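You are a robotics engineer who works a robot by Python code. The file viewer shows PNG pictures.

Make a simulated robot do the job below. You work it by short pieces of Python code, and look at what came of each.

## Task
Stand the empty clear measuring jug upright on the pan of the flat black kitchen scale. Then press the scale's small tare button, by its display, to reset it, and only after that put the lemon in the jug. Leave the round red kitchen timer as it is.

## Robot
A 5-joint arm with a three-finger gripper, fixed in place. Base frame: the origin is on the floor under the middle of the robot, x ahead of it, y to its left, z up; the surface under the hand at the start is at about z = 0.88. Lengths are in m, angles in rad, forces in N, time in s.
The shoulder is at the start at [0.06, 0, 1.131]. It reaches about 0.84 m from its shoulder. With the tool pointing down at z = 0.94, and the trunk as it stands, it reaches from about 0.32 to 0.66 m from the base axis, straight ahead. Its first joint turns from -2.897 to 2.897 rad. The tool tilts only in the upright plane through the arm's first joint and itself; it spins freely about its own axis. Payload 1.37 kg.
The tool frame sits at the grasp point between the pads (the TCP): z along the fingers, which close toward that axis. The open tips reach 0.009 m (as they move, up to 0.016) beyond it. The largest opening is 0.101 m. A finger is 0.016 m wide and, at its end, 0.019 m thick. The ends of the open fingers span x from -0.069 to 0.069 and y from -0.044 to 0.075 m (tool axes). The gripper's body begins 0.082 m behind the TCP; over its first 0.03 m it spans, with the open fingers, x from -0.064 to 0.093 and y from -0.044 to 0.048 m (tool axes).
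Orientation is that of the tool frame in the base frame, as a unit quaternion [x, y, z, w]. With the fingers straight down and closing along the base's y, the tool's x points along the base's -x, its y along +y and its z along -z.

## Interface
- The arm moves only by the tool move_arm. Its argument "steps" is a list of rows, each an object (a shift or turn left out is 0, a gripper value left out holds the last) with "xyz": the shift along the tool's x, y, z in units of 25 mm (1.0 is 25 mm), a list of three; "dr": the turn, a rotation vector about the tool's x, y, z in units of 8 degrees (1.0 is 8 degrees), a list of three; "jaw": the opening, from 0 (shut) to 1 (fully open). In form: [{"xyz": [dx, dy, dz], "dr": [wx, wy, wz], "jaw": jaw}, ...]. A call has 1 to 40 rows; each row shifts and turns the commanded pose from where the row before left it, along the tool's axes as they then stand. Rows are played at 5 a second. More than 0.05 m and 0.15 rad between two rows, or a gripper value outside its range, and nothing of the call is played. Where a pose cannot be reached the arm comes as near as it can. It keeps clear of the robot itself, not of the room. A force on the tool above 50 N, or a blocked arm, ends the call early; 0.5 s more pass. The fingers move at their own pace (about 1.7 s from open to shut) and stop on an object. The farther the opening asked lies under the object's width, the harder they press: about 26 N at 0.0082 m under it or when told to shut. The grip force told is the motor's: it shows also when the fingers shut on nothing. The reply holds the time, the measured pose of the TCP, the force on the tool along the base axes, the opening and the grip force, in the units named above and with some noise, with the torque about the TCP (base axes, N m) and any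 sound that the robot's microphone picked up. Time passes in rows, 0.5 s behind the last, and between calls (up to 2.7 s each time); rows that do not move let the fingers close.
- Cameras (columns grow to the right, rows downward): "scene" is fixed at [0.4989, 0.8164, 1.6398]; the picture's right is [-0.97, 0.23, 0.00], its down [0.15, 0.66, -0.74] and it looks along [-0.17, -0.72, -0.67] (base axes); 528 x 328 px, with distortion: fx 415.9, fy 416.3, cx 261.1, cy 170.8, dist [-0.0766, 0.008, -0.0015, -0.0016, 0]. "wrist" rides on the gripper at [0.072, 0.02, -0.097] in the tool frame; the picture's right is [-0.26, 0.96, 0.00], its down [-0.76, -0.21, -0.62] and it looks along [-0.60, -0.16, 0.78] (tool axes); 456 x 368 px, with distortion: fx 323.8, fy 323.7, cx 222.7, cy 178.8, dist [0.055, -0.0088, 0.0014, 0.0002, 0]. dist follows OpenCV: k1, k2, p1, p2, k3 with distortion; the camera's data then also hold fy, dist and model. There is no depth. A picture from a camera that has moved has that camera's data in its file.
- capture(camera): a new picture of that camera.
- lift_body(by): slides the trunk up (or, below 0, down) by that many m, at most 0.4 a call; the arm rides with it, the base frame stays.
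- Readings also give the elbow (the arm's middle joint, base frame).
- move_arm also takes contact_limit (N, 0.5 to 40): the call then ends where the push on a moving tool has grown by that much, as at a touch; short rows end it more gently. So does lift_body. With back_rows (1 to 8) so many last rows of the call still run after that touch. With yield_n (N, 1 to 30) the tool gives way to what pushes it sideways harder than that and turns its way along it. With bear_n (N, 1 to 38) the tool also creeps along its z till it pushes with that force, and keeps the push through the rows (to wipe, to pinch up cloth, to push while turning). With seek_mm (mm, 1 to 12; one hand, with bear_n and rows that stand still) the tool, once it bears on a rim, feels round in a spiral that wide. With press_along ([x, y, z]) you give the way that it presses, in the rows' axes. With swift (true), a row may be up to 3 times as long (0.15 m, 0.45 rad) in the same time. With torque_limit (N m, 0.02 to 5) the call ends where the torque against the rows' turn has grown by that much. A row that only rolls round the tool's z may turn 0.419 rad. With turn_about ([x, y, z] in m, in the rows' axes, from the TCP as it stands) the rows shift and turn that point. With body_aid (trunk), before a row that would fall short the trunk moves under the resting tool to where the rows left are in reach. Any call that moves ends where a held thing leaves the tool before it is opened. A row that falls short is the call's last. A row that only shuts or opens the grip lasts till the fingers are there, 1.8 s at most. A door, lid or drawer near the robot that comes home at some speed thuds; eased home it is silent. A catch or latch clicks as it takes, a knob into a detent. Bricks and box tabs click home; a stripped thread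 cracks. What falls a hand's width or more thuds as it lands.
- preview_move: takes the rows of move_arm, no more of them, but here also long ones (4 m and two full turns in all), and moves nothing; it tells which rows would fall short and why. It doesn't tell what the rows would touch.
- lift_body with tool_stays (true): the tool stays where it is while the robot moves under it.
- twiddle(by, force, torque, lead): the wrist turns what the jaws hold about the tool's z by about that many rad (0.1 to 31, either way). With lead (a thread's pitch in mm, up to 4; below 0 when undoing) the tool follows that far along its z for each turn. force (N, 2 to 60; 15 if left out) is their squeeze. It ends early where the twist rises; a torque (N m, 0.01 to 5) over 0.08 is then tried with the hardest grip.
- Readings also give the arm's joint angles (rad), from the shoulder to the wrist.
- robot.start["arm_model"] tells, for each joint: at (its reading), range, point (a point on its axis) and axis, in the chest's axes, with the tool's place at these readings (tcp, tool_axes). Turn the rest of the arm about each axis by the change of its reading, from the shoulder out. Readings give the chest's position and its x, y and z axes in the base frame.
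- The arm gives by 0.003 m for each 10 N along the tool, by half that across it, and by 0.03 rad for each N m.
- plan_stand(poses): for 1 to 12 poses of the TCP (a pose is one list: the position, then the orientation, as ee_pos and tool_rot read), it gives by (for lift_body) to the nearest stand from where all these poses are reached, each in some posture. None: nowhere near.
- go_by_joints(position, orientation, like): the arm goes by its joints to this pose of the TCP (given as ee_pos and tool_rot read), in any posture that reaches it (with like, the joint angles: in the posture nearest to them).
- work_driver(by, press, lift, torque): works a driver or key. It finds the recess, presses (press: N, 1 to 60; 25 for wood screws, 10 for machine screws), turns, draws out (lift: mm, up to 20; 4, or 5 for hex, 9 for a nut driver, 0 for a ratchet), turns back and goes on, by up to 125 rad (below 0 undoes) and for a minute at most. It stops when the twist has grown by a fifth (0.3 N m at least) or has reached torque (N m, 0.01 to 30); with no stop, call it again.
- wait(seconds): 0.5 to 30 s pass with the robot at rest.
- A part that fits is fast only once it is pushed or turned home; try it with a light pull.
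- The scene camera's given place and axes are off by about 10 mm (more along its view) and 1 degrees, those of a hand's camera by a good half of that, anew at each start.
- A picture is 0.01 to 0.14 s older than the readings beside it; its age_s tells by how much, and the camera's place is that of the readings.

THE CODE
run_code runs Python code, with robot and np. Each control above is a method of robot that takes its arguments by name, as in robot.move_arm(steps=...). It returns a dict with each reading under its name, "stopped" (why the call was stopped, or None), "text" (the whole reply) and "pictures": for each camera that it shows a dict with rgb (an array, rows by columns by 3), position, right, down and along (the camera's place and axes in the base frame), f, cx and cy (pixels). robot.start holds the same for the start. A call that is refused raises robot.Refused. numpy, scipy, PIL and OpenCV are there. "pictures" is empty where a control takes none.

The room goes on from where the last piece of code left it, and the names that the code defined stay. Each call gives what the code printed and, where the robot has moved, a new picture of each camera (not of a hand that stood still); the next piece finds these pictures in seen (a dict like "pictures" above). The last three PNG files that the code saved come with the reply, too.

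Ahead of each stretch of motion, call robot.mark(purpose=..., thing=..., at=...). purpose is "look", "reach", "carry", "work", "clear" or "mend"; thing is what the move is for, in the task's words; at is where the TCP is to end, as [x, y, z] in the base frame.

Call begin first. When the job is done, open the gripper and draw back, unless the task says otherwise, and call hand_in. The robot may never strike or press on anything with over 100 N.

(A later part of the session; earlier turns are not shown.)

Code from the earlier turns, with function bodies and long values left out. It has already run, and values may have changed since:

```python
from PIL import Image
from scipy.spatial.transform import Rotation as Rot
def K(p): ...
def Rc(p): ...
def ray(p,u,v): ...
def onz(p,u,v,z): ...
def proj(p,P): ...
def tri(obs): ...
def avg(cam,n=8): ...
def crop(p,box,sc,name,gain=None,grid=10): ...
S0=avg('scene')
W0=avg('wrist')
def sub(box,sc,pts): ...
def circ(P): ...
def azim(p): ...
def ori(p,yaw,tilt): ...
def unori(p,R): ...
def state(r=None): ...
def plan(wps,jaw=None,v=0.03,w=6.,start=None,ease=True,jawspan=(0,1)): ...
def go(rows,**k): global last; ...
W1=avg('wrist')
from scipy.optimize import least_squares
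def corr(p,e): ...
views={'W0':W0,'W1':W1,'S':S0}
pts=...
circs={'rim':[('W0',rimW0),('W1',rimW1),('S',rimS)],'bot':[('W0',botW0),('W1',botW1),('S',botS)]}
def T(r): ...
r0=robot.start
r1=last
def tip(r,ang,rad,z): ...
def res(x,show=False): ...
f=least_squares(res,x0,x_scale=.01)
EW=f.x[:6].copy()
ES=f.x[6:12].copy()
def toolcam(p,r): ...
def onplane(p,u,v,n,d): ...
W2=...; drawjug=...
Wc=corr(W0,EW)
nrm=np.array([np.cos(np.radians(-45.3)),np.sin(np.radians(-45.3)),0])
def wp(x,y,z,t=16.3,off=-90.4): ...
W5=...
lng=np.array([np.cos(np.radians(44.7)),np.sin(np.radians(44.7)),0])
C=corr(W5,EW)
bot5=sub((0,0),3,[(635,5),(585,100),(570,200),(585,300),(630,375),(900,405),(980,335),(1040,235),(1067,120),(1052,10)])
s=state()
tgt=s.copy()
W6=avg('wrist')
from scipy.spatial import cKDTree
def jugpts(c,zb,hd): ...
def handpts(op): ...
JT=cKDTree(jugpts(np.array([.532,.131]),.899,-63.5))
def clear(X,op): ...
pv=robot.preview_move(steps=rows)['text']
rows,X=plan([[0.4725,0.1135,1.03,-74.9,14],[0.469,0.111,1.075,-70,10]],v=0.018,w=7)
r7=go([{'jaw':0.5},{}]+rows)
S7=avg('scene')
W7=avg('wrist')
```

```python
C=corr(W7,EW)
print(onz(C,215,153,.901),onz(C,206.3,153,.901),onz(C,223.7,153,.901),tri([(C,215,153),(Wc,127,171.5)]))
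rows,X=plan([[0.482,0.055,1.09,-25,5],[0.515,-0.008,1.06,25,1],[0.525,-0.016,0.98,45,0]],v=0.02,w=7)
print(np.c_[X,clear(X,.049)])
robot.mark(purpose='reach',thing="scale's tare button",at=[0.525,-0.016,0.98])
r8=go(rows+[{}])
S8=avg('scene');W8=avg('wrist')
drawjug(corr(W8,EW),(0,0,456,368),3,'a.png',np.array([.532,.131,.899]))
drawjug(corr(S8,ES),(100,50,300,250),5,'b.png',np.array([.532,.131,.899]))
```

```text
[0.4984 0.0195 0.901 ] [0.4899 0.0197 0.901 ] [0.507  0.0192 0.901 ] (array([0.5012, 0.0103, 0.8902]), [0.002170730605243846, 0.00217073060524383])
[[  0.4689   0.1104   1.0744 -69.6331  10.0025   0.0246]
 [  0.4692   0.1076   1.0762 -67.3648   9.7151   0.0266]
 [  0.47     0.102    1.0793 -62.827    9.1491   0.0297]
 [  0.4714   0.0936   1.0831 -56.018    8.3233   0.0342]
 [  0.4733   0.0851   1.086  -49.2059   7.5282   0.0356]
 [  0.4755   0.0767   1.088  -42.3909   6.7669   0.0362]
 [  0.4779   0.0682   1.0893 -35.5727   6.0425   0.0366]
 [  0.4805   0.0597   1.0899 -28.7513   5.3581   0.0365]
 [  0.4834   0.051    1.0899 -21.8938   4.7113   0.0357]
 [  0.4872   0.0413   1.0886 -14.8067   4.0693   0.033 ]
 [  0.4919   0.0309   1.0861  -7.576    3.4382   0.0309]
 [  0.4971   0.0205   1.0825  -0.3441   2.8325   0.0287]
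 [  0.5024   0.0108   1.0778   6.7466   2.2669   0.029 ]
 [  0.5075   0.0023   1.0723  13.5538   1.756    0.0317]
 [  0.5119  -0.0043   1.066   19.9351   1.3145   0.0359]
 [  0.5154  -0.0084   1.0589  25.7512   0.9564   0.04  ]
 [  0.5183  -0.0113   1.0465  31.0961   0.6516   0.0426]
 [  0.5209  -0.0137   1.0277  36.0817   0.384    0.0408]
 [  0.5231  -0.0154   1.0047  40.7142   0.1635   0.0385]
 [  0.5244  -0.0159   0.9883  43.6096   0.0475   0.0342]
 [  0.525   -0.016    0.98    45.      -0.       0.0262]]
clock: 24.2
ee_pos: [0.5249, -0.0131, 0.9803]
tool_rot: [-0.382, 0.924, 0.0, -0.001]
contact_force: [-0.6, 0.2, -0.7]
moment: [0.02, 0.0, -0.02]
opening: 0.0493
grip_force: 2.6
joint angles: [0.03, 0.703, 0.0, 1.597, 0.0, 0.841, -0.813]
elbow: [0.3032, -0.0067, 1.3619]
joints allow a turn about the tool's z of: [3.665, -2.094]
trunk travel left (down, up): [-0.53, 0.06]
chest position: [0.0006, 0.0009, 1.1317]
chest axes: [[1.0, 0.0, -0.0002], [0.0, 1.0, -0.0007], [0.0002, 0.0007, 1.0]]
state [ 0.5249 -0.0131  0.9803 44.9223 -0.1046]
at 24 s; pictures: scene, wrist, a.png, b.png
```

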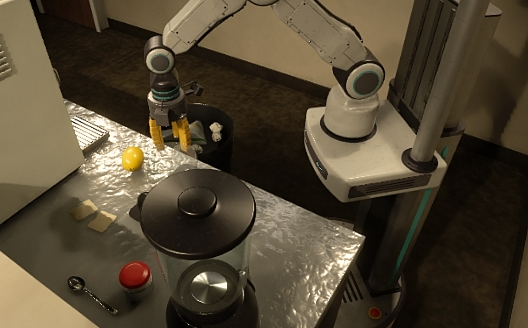

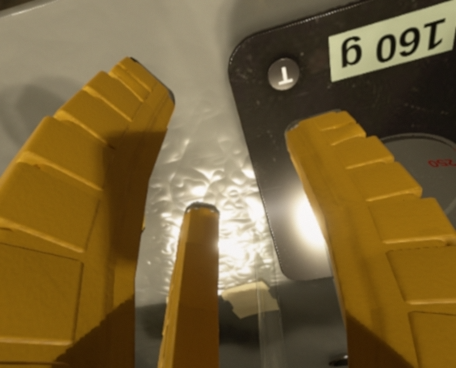

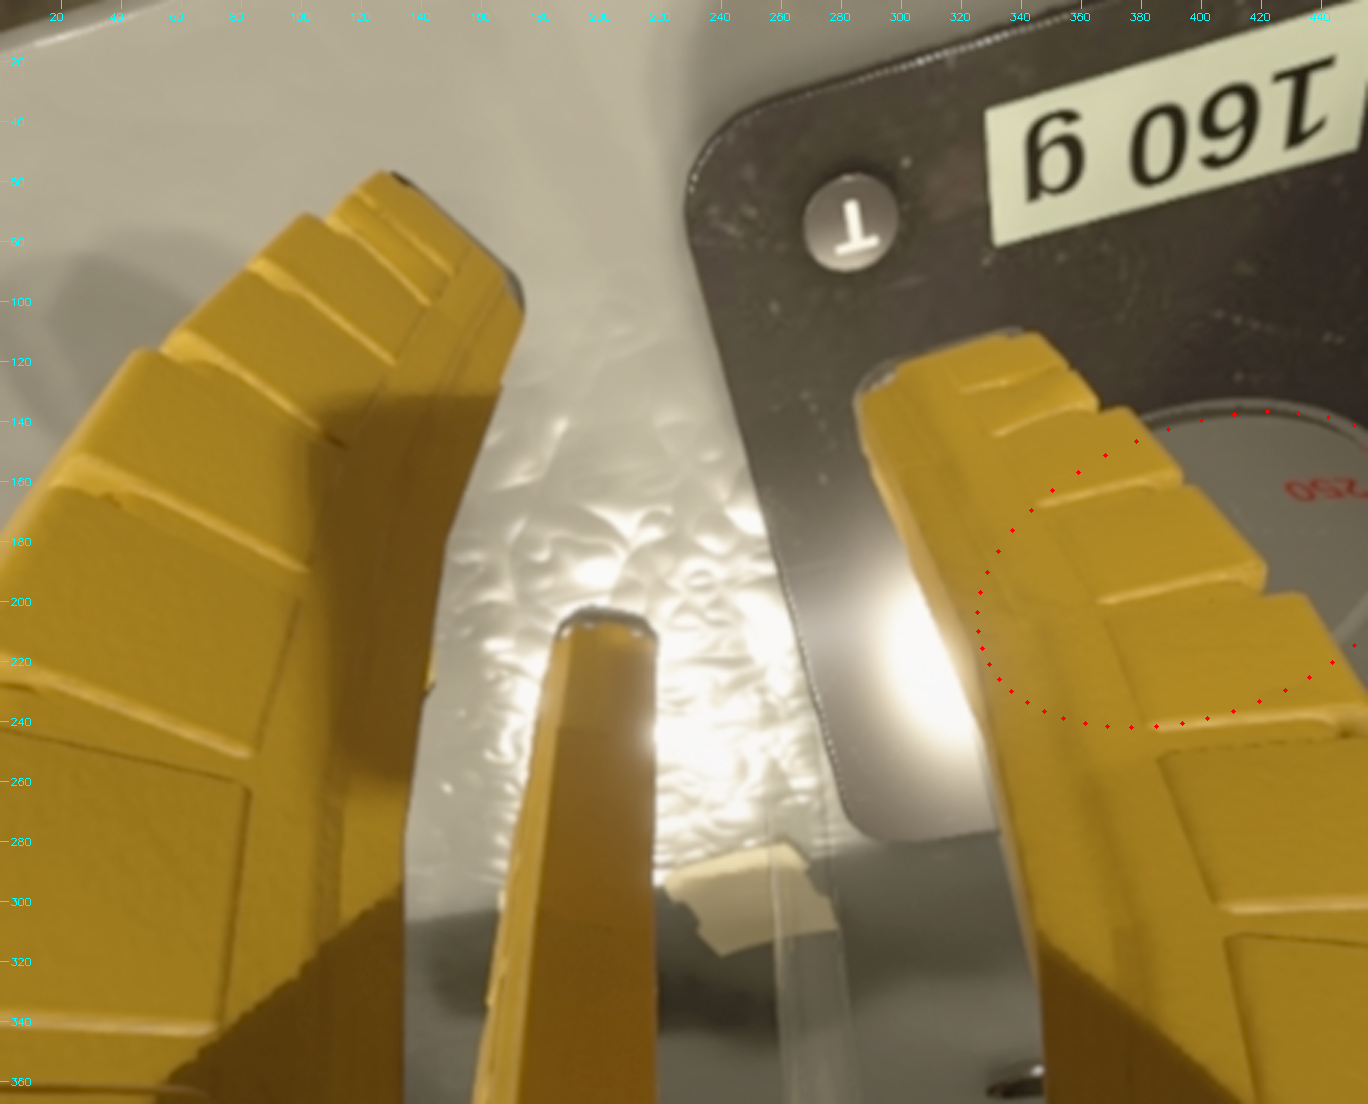

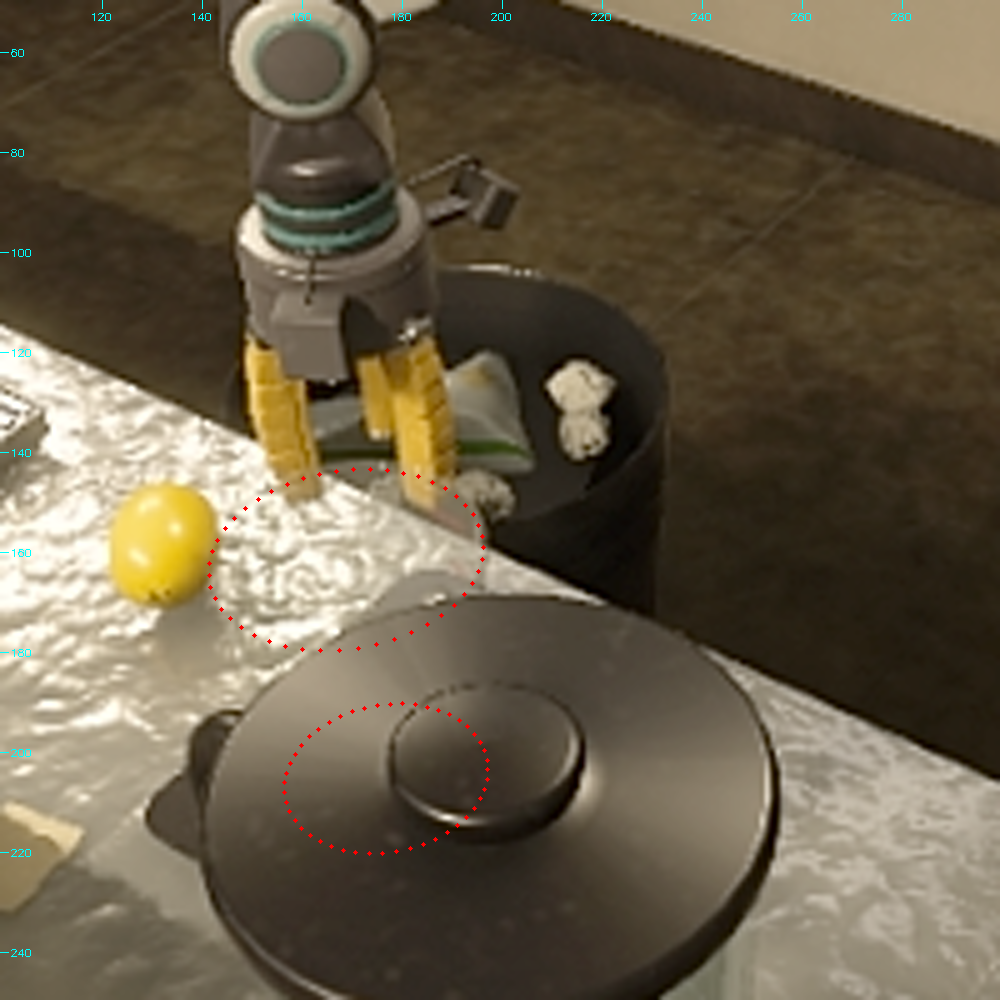

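```python
views.update(W2=W2,W5=W5,W6=W6,W7=W7,W8=W8)
def s3(k,x,y): return (k,x/3-.5,y/3-.5)
pts['btn']=[('W0',127,171.5),('S',186.7,169),s3('W7',645,461),s3('W8',851,222)]
pts['d3']=[('W0',138.5,165.5),s3('W7',623,388),s3('W8',995,247)]
pts['d4']=[('W0',125.5,159.5),s3('W7',567,439),s3('W8',985,110)]
pts['d2']=[('W0',150,141.5),s3('W8',1358,149)]
pts['spot']=[s3('W5',335,145),s3('W6',358,181)]
pts['pc']=[('W0',200.2,229.8),s3('W7',1311,203)]
pts['pc2']=[('W0',206.5,216.5),s3('W7',1278,67)]
del pts['pc'],pts['pc2']
circs['bot'].append(('W2',sub((0,0),3,[(650,50),(610,130),(598,210),(612,305),(700,410),(790,432),(1030,290),(1068,210),(1080,120),(1062,20)])))
known=[('S',tip(r0,210,.066,.005),(296.5,53.5),2),('S',tip(r0,90,.066,.005),(357.5,80),2),('S',tip(r1,90,.035,.014),(285.5,191),1.5),('S',tip(r1,330,.035,.014),(313.5,179),1.5),
 ('S',tip(r7,90,.035,.014),(182.5,147),1.5),('S',tip(r7,330,.035,.014),(211.5,149.5),1.5),('S',tip(r8,90,.035,.014),(184.5,148),1.5),('S',tip(r8,210,.035,.014),(159,146.5),1.5)]
res0=res
def res2(x,show=False):
    o=res0(x,show);X,_=tri([(corr(views[k],x[:6]),u,v) for k,u,v in pts['d3']]);return np.r_[o,(X[2]-(x[14]+.016))/.003]
f=least_squares(res2,f.x,x_scale=.01,loss='soft_l1');res2(f.x,True);print(f.x,f.cost);print(np.sqrt(np.diag(np.linalg.inv(f.jac.T@f.jac))))
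EW=f.x[:6].copy();ES=f.x[6:12].copy()
C=toolcam(corr(W8,EW),r8);print(C['position'])
for uv in[(288,132),(298,122),(320,115),(345,111),(339,110)]: print(uv,onplane(C,*uv,[1,0,0],.007))
t=np.array([-np.sin(np.radians(330)),np.cos(np.radians(330)),0])
for uv in[(174,103),(168,88),(128,57)]: 
    q=onplane(C,*uv,t,.007);print('near',uv,q,q[:2]@[.866,-.5])
for z in(.896,.9,.904):print(z,onz(corr(W8,EW),283.2,73.5,z),onz(corr(W7,EW),214.5,153.2,z))
crop(W8,(240,30,370,150),9,'a.png',0.6);crop(W7,(170,110,250,190),12,'b.png',0.6)
```

```text
lemon [ 0.6368 -0.0485  0.9125] [ 0.4424  0.0717 -0.3686 -0.9616 -0.1525 -0.6389]
tray [ 0.792  -0.1114  0.9044] [ 0.138   0.0903 -0.288  -0.0636]
appl [ 0.7689 -0.0732  0.8995] [ 0.1672 -0.0851  0.2657 -1.6566 -0.1462 -1.211 ]
p1 [0.7157 0.132  0.8833] [-0.0714  0.1468  0.1026  0.1545]
p2 [0.761  0.0866 0.8843] [-0.0549  0.1057  0.0722  0.1251]
timer [0.6312 0.332  0.9379] [ 0.1102  0.1301 -0.0582  0.1399]
btn [0.5003 0.013  0.8998] [ 0.3698 -0.0929  0.0655  0.2067  0.1478  1.2622  0.2017 -0.1932]
d3 [0.492  0.0402 0.8988] [-0.193  -0.5636  0.6191  0.4928  0.2008  1.2705]
d4 [0.474  0.0219 0.8981] [ 0.3449  0.0774 -0.3294  0.3798 -0.2845 -0.3718]
d2 [0.4483 0.0833 0.8975] [-0.0357 -0.0338 -0.0529  0.1846]
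spot [0.4462 0.1307 0.8531] [ 0.439  -0.26   -0.5046  0.3254]
known [1.4198 0.2282]
known [-2.3995  2.2632]
known [ 0.1907 -0.7119]
known [-2.4818  0.3172]
known [-0.6    -0.1143]
known [-1.3092  0.0756]
known [-0.6463  1.4058]
known [0.887  2.1767]
[-0.0009  0.0022  0.0025  0.0054  0.0073  0.0032 -0.      0.0036 -0.0078
 -0.0157  0.0085 -0.0104  0.3472  0.3477  0.8823  0.0487  1.0258  0.059 ] 41.11123496893721
[0.001  0.0012 0.0018 0.0016 0.0021 0.0031 0.0048 0.0048 0.0045 0.0055
 0.005  0.005  0.001  0.0006 0.0015 0.0004 0.0019 0.0004]
[ 0.0703  0.0197 -0.0953]
(288, 132) [0.007  0.0275 0.0071]
(298, 122) [0.007  0.0321 0.0123]
(320, 115) [0.007  0.0403 0.0134]
(345, 111) [0.007  0.0488 0.012 ]
(339, 110) [0.007  0.0472 0.0137]
near (174, 103) [ 0.0282 -0.0082  0.0077] 0.02857760642763338
near (168, 88) [ 0.0314 -0.01    0.0143] 0.03220069098243912
near (128, 57) [ 0.0452 -0.018   0.0121] 0.048142828179199654
0.896 [0.5013 0.0144 0.896 ] [0.5008 0.0121 0.896 ]
0.9 [0.5004 0.013  0.9   ] [0.5    0.0146 0.9   ]
0.904 [0.4995 0.0116 0.904 ] [0.4992 0.017  0.904 ]
at 24 s; pictures: a.png, b.png
```

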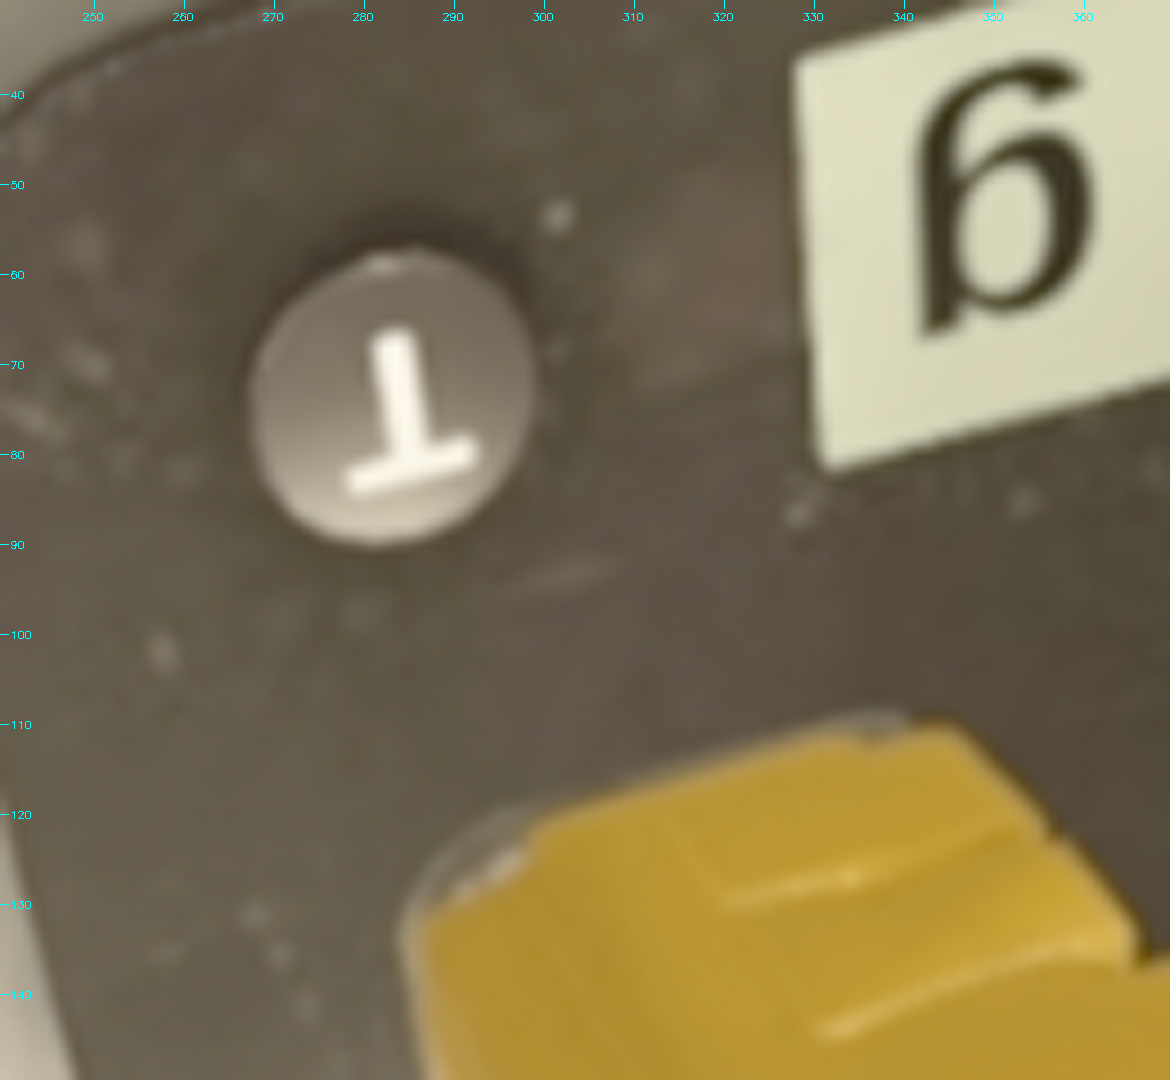

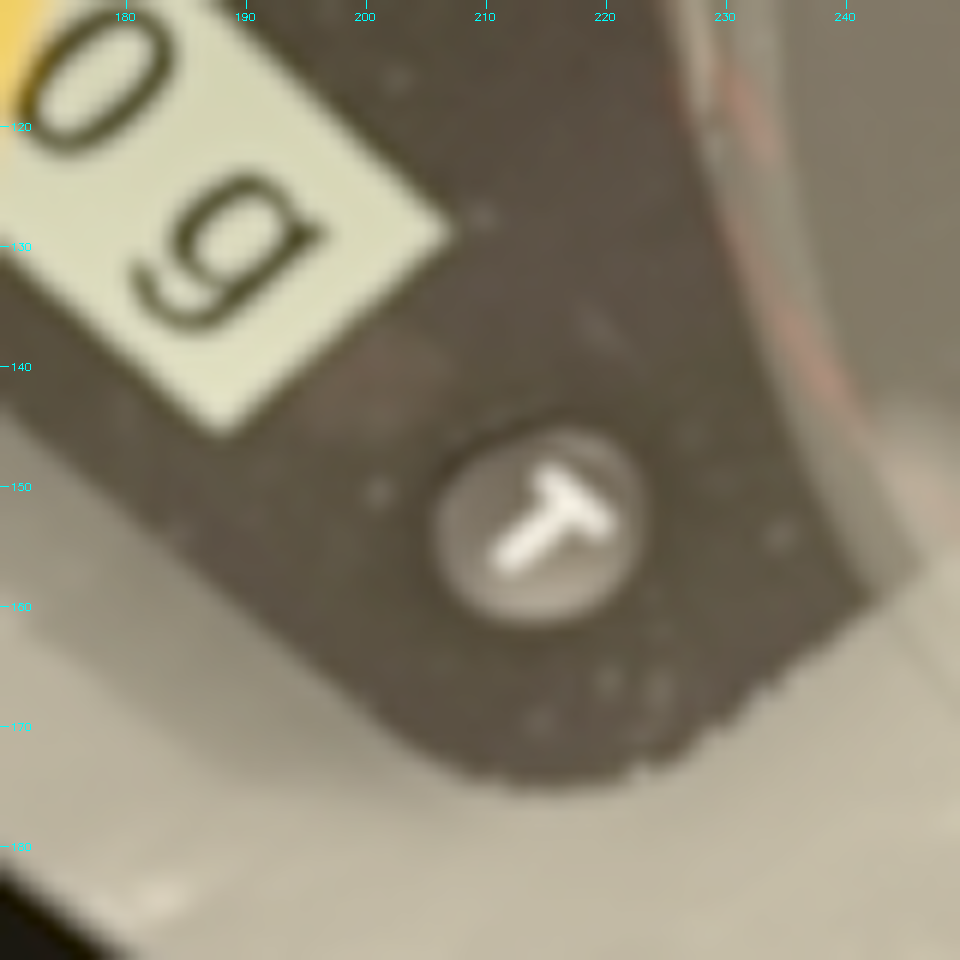

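```python
B=np.array([0.5003,0.0133,0.900])
tgt=[0.5293,-0.0157,0.929,45,0]
rows,X=plan([tgt],v=0.014);print(clear(X,.049))
robot.mark(purpose='reach',thing="scale's tare button",at=tgt[:3])
r9=go(rows)
S9=avg('scene');W9=avg('wrist')
P,R=T(r9);print('button in tool',R.T@(B-P),proj(corr(W9,EW),B))
crop(W9,(220,30,400,190),7,'a.png',0.6);crop(S9,(130,110,220,190),10,'b.png',0.7)
```

```text
[0.0261 0.0219 0.0137 0.0053 0.005  0.0043 0.004 ]
clock: 25.8
ee_pos: [0.5296, -0.0159, 0.9281]
tool_rot: [-0.382, 0.924, 0.0, -0.001]
contact_force: [-0.5, 0.3, 0.6]
moment: [0.04, 0.03, -0.03]
opening: 0.0493
grip_force: 2.8
joint angles: [0.037, 0.81, 0.0, 1.609, 0.0, 0.724, -0.822]
elbow: [0.3294, -0.0122, 1.3389]
joints allow a turn about the tool's z of: [3.84, -2.094]
trunk travel left (down, up): [-0.53, 0.06]
chest position: [0.0007, 0.0008, 1.1317]
chest axes: [[1.0, 0.0, -0.0003], [0.0, 1.0, -0.0007], [0.0003, 0.0007, 1.0]]
state [ 0.5296 -0.0159  0.9281 44.9223 -0.1044]
button in tool [0.0001 0.0413 0.0281] [[314.9765 115.9637]]
at 26 s; pictures: scene, wrist, a.png, b.png
```

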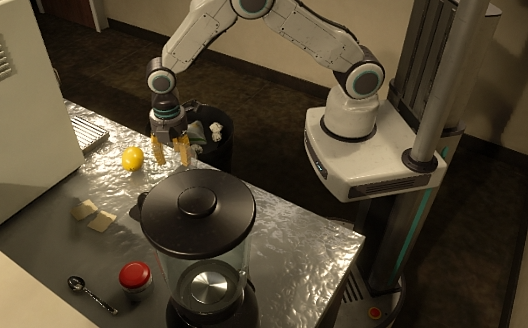

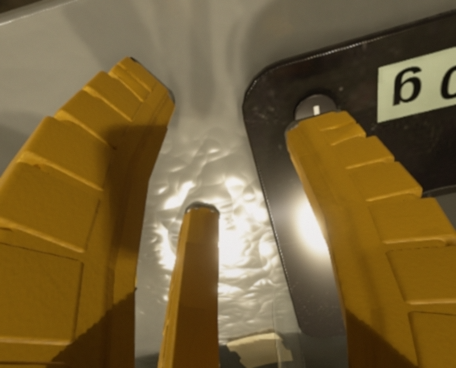

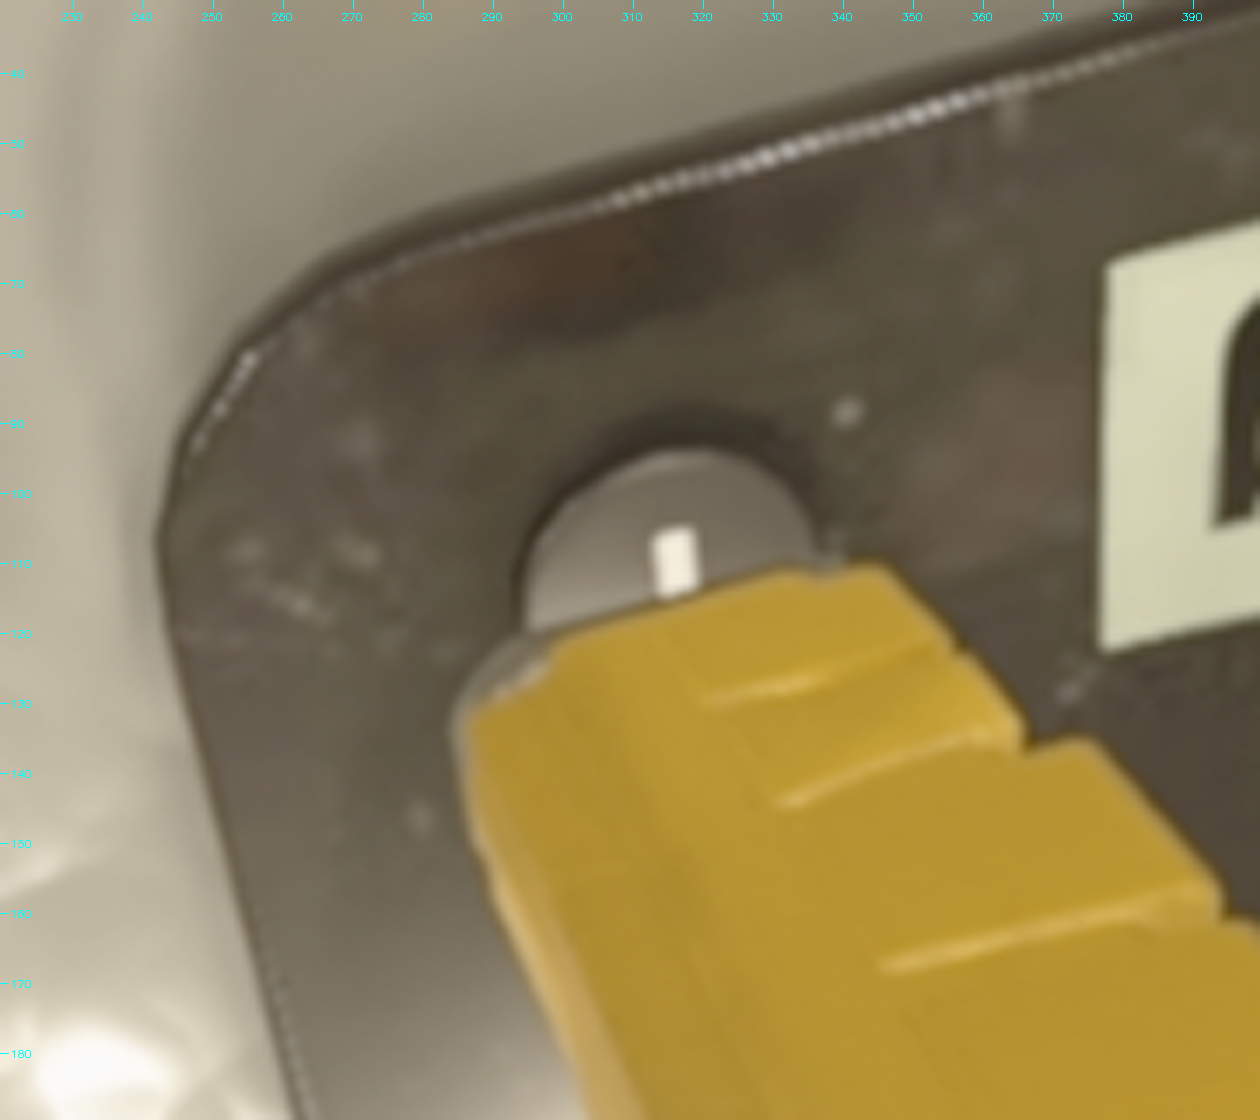

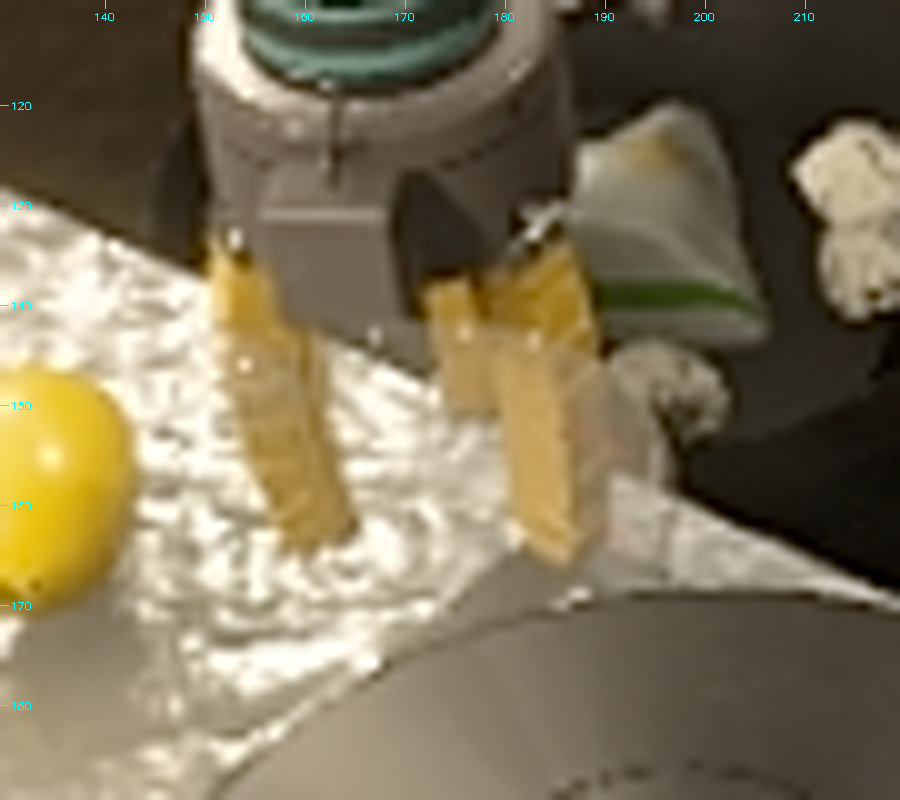

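```python
a=np.hstack([crop(W8,(230,240,330,368),6,None,'auto'),crop(W9,(230,240,330,368),6,None,'auto')]);Image.fromarray(a).save('a.png')
a=np.vstack([crop(S,(135,128,205,165),14,None,.7) for S in(S7,S8,S9)]);Image.fromarray(a).save('b.png')
drawjug(corr(W9,EW),(0,0,456,368),3,'c.png',np.array([.5335,.1305,.899]))
for z in(1.01,1.02,1.026):
    q=[onz(corr(W0,EW),*uv,z) for uv in[(264,134),(276,138.5),(273,116),(286,117)]];print(z,[(np.hypot(*(x[:2]-f.x[12:14])).round(4),np.degrees(np.arctan2(*(x[:2]-f.x[12:14])[::-1])).round(1)) for x in q])
bot7=sub((0,0),3,[(622,20),(617,100),(640,180),(700,243),(775,263),(860,245),(930,190),(970,110),(982,20)])
print(circ([onz(corr(W7,EW),*uv,.899) for uv in bot7]))
Cs=toolcam(corr(S9,ES),r9)
for uv in[(155.5,131),(168.5,131),(157,143),(169.5,144)]:print(onplane(Cs,*uv,[1,0,0],-.064))
```

```text
1.01 [(np.float64(0.0916), np.float64(-35.3)), (np.float64(0.0947), np.float64(-23.2)), (np.float64(0.0608), np.float64(-35.5)), (np.float64(0.0588), np.float64(-17.8))]
1.02 [(np.float64(0.0867), np.float64(-37.6)), (np.float64(0.0891), np.float64(-24.9)), (np.float64(0.0568), np.float64(-39.0)), (np.float64(0.0538), np.float64(-20.4))]
1.026 [(np.float64(0.0839), np.float64(-39.1)), (np.float64(0.0857), np.float64(-26.1)), (np.float64(0.0544), np.float64(-41.3)), (np.float64(0.0509), np.float64(-22.2))]
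(array([0.5344, 0.1305]), np.float64(0.04985369353339509), np.float64(0.0005798290381851537))
[-0.064   0.0257 -0.1331]
[-0.064   0.0677 -0.1508]
[-0.064   0.0225 -0.0965]
[-0.064   0.0636 -0.1119]
at 26 s; pictures: a.png, b.png, c.png
```

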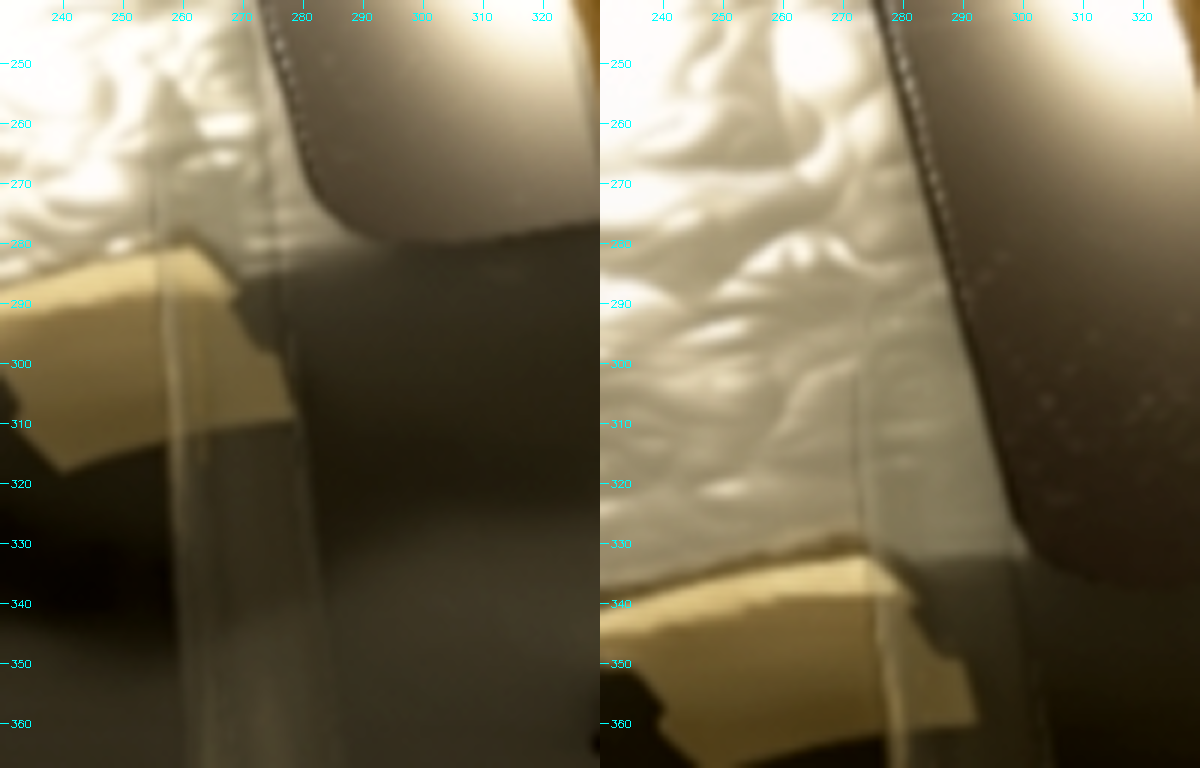

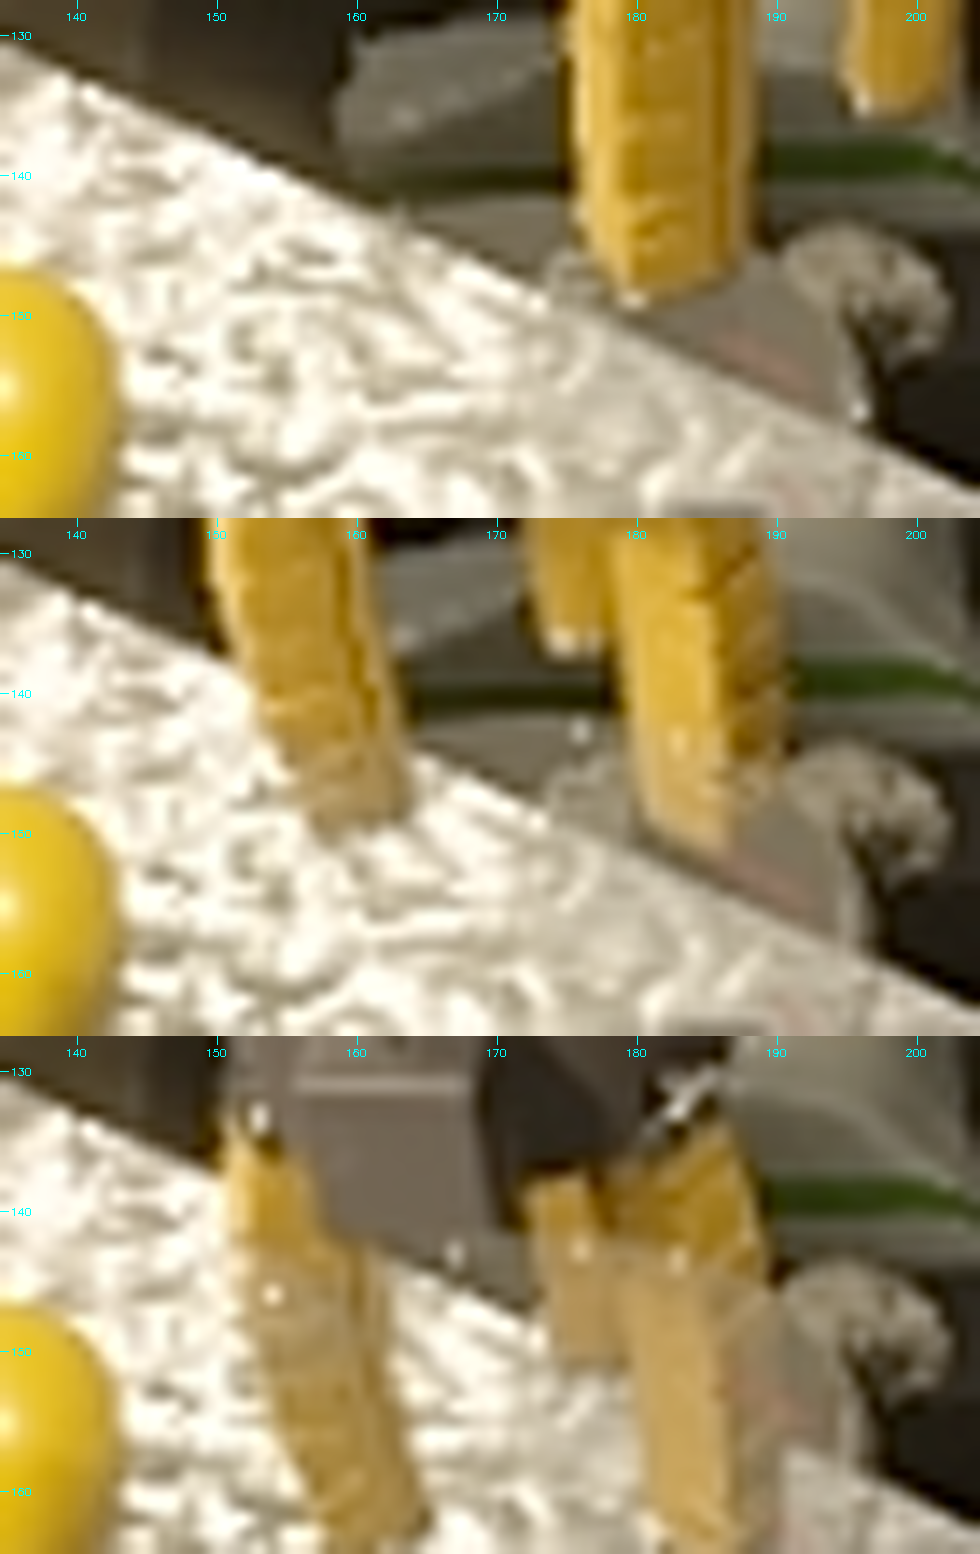

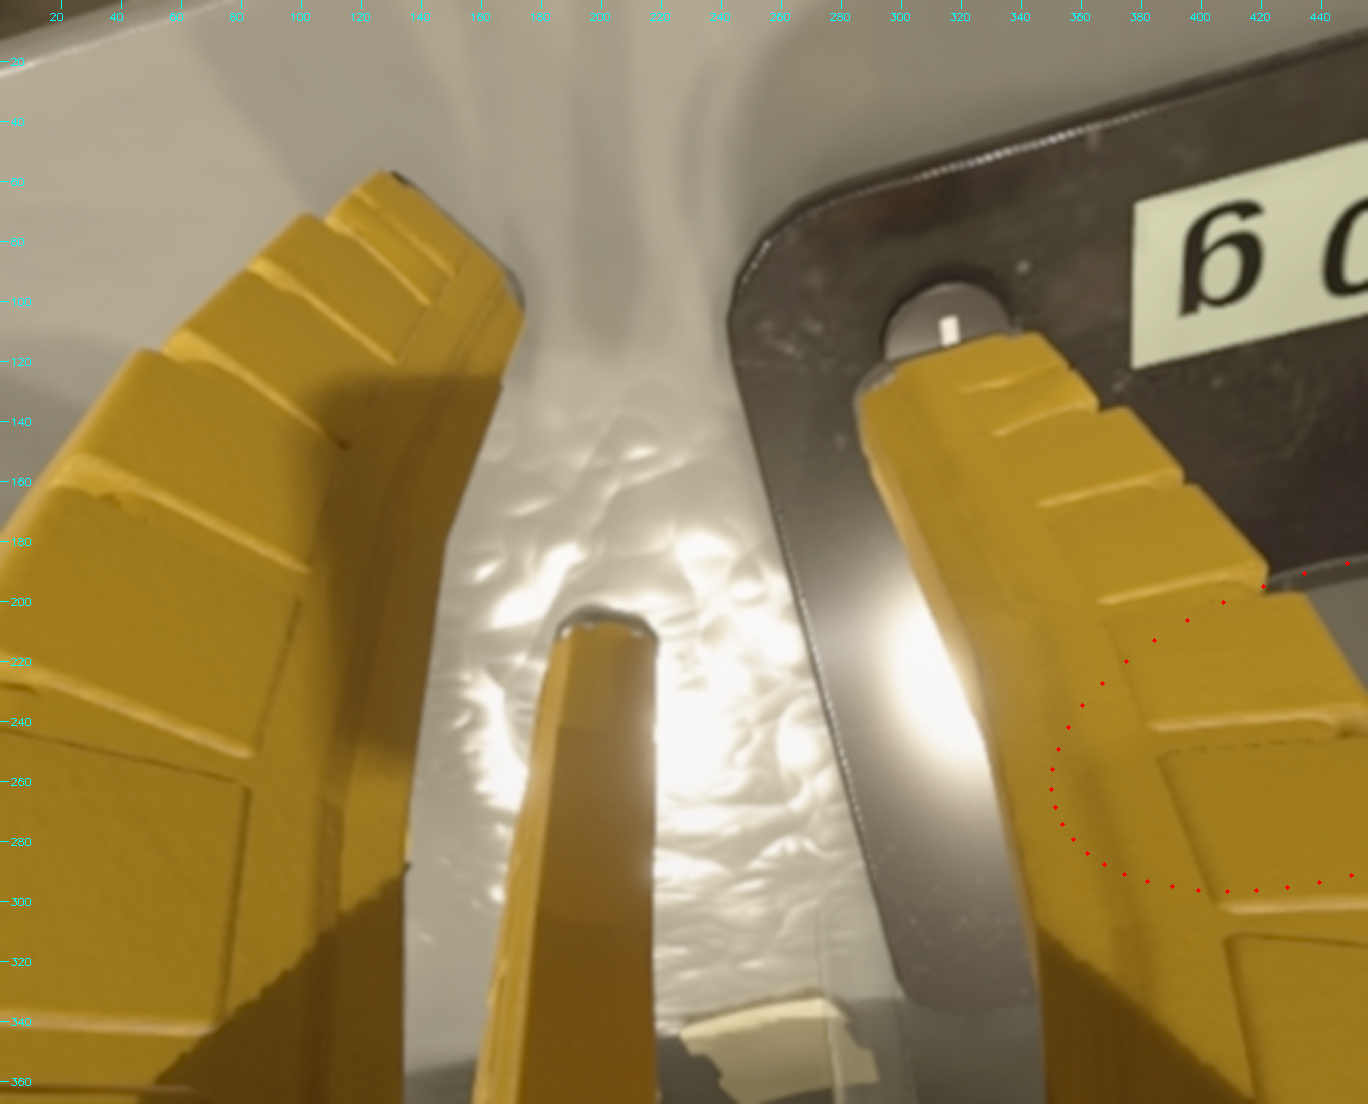

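```python
def handpts(op,_old=handpts):
    P=_old(op);P=P[~((P[:,0]<-.054)&(P[:,2]<-.081))]
    e=np.array([-.866,.5,0]);t=np.array([.5,.866,0])
    return np.r_[P,[e*r+t*w+[0,0,z] for r in(.05,.0635) for w in np.linspace(-.018,.018,9) for z in np.linspace(-.082,-.13,9)]]
JC=np.array([.534,.1305]);JT=cKDTree(jugpts(JC,.899,-65))
def atbtn(yaw,z):
    a=np.radians(yaw+90);return [B[0]-.041*np.cos(a),B[1]-.041*np.sin(a),z,yaw,0]
ra,Xa=plan([atbtn(37,.920)],v=.003,w=2.1,ease=False)
rb,Xb=plan([atbtn(37,.906)],v=.0014,ease=False,start=Xa[-1])
print(np.c_[Xa,clear(Xa,.049)],clear(Xb,.049))
back=[{'xyz':[0,0,-d/.025]} for d in(.008,.016,.02,.016,.008)]
robot.mark(purpose='work',thing="scale's tare button",at=[float(x) for x in atbtn(37,.912)[:3]])
r10=go(ra+rb+back,contact_limit=4.0,back_rows=5)
S10=avg('scene');W10=avg('wrist')
drawjug(corr(W10,EW),(0,0,456,368),3,'a.png',np.array([.5335,.1305,.899]))
```

```text
[[ 0.5296 -0.0159  0.9281 44.9223 -0.1044  0.0022]
 [ 0.5284 -0.0168  0.9261 42.9417 -0.0783  0.0025]
 [ 0.5273 -0.0177  0.9241 40.9611 -0.0522  0.0029]
 [ 0.5261 -0.0186  0.922  38.9806 -0.0261  0.0047]
 [ 0.525  -0.0194  0.92   37.      0.      0.0068]] [0.0068 0.0068 0.0069 0.0068 0.0068 0.0069 0.0068 0.0068 0.0068 0.0068
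 0.0068 0.0068]
clock: 30.1
ee_pos: [0.5218, -0.0224, 0.9812]
tool_rot: [-0.316, 0.949, -0.001, 0.003]
contact_force: [0.2, -0.5, 0.7]
moment: [0.01, -0.01, 0.01]
opening: 0.0493
grip_force: 2.6
joint angles: [0.049, 0.695, 0.0, 1.611, 0.0, 0.829, -0.693]
elbow: [0.3051, -0.0128, 1.367]
joints allow a turn about the tool's z of: [3.665, -2.269]
a touch in row 12; it went on from row 16
trunk travel left (down, up): [-0.53, 0.06]
chest position: [0.0006, 0.0008, 1.1317]
chest axes: [[1.0, 0.0, -0.0002], [0.0, 1.0, -0.0006], [0.0002, 0.0006, 1.0]]
heard: click
state [ 0.5218 -0.0224  0.9812 36.8336  0.3619]
at 30 s; pictures: scene, wrist, a.png
```

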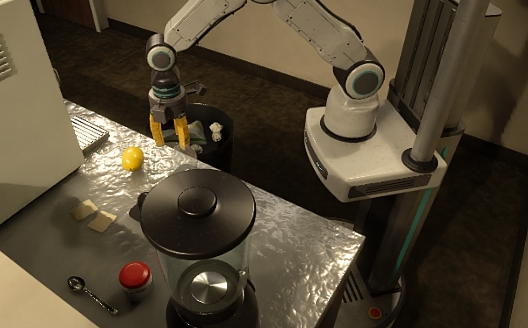

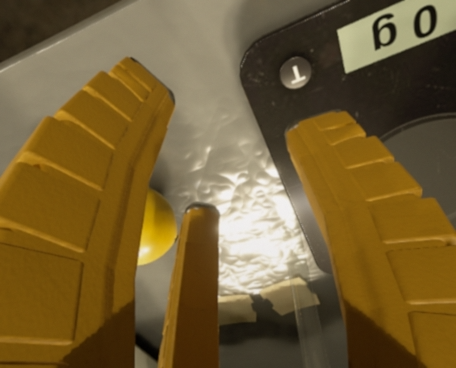

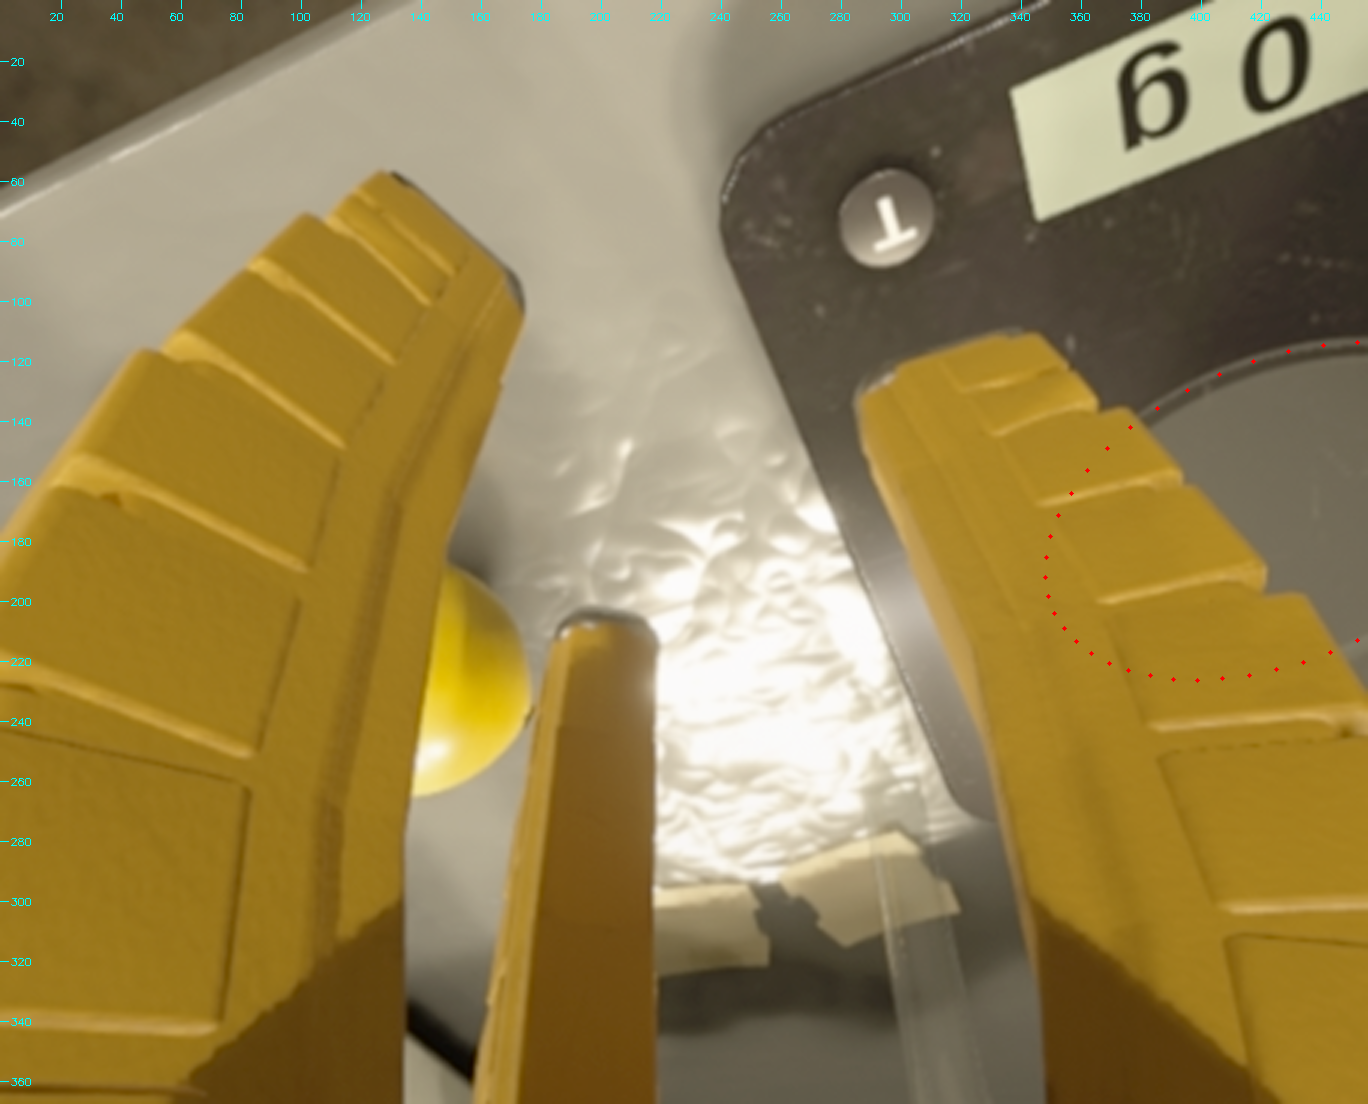

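```python
sil=[(W0,sub((100,200),8,[(80,200),(110,160),(170,128),(230,118),(300,140),(350,180),(364,220),(345,275),(290,315),(215,330),(140,315),(95,275)])),
(W1,sub((200,270),8,[(315,500),(335,430),(390,360),(450,325),(520,313),(590,340),(645,410),(657,475),(635,550),(570,615),(470,652),(380,625),(330,570)])),
(W10,sub((0,0),3,[(455,567),(490,590),(518,635),(530,690),(515,742),(475,780),(425,797)])),
(S0,sub((110,130),5,[(60,150),(72,110),(100,87),(130,84),(158,98),(169,135),(158,175),(135,198),(105,206),(75,190)]))]
def ell(x):
    R=Rot.from_euler('z',x[5]).as_matrix();return np.diag([1/x[3],1/x[4],1/x[4]])@R.T
def rl(x):
    M=ell(x);o=[]
    for p,P in sil:
        C=corr(p,ES if p['f']>400 else EW)
        for uv in P:
            a,d=ray(C,*uv);D=np.linalg.norm(a-x[:3]);a=M@(a-x[:3]);d=M@d;d/=np.linalg.norm(d)
            o.append((np.linalg.norm(a-d*(a@d))-1)*.03/D*C['f'])
    return o
fl=least_squares(rl,[.637,-.049,.91,.036,.027,1.4],x_scale=[.01]*5+[.3]);print(fl.x,np.degrees(fl.x[5]),np.array(rl(fl.x)).round(1))
```

```text
[ 0.6375 -0.0498  0.9118  0.0379  0.0295  1.2742] 73.00909594856077 [ 0.3  0.1 -0.1  0.1 -0.3  0.3  0.5  0.5  0.1 -0.1  0.  -0.1  0.  -0.6
 -0.7 -0.3  0.3  0.2  0.2  0.5  0.7  0.6  1.1  0.8  0.5 -0.2  1.  -0.2
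 -0.4 -0.3 -0.2 -0.3 -1.1 -1.3 -1.1 -0.9 -0.2 -0.5 -0.1  0.2  0.4 -0.4]
at 30 s; pictures: none, as the robot has not moved
```

```python
L=fl.x[:3].copy()
C=toolcam(corr(W8,EW),r8)
print('half');
for uv in[(338,109),(346,111),(356,123),(365,135),(376,136),(393,156),(399,162),(422,189),(435,198),(455,233)]: print(uv,onplane(C,*uv,[1,0,0],.008))
print('closed')
for uv in[(275,125),(281,126),(292,136),(301,145),(308,145),(330,161),(336,165),(364,184),(381,194),(409,226),(417,234),(455,277)]: print(uv,onplane(C,*uv,[1,0,0],.008))
print('near finger half')
for uv in[(128,57),(109,71),(102,70),(83,87),(57,110),(47,115),(24,150)]:
    for w in(.008,-.008):
        q=onplane(C,*uv,t,w);print(uv,w,round(q[:2]@[.866,-.5],4),round(q[2],4),end=' | ')
    print()
crop(W7,(210,0,456,220),6,'a.png',.6)
crop(W8,(160,190,240,330),8,'b.png',.6)
```

```text
half
(338, 109) [0.008  0.0466 0.0128]
(346, 111) [0.008  0.0486 0.0101]
(356, 123) [0.008  0.0491 0.0011]
(365, 135) [ 0.008   0.0493 -0.0068]
(376, 136) [ 0.008   0.0519 -0.0086]
(393, 156) [ 0.008   0.0524 -0.0197]
(399, 162) [ 0.008   0.0527 -0.0227]
(422, 189) [ 0.008   0.0532 -0.0342]
(435, 198) [ 0.008   0.0543 -0.0378]
(455, 233) [ 0.008   0.0529 -0.0483]
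closed
(275, 125) [0.008  0.0237 0.0124]
(281, 126) [0.008  0.0257 0.0106]
(292, 136) [0.008  0.0283 0.0023]
(301, 145) [ 0.008   0.0301 -0.0043]
(308, 145) [ 0.008   0.0322 -0.0052]
(330, 161) [ 0.008   0.0364 -0.0159]
(336, 165) [ 0.008   0.0374 -0.0184]
(364, 184) [ 0.008   0.0418 -0.0286]
(381, 194) [ 0.008   0.0442 -0.0333]
(409, 226) [ 0.008   0.0458 -0.0446]
(417, 234) [ 0.008   0.0463 -0.0471]
(455, 277) [ 0.008   0.0478 -0.058 ]
near finger half
(128, 57) 0.008 0.0482 0.0097 | (128, 57) -0.008 0.0472 0.0477 | 
(109, 71) 0.008 0.0502 -0.0064 | (109, 71) -0.008 0.0498 0.0257 | 
(102, 70) 0.008 0.0516 -0.0086 | (102, 70) -0.008 0.0518 0.0228 | 
(83, 87) 0.008 0.0525 -0.0215 | (83, 87) -0.008 0.053 0.0052 | 
(57, 110) 0.008 0.0534 -0.0347 | (57, 110) -0.008 0.0542 -0.0128 | 
(47, 115) 0.008 0.0541 -0.0379 | (47, 115) -0.008 0.0552 -0.0171 | 
(24, 150) 0.008 0.0531 -0.0491 | (24, 150) -0.008 0.0539 -0.0324 |
at 30 s; pictures: a.png, b.png
```

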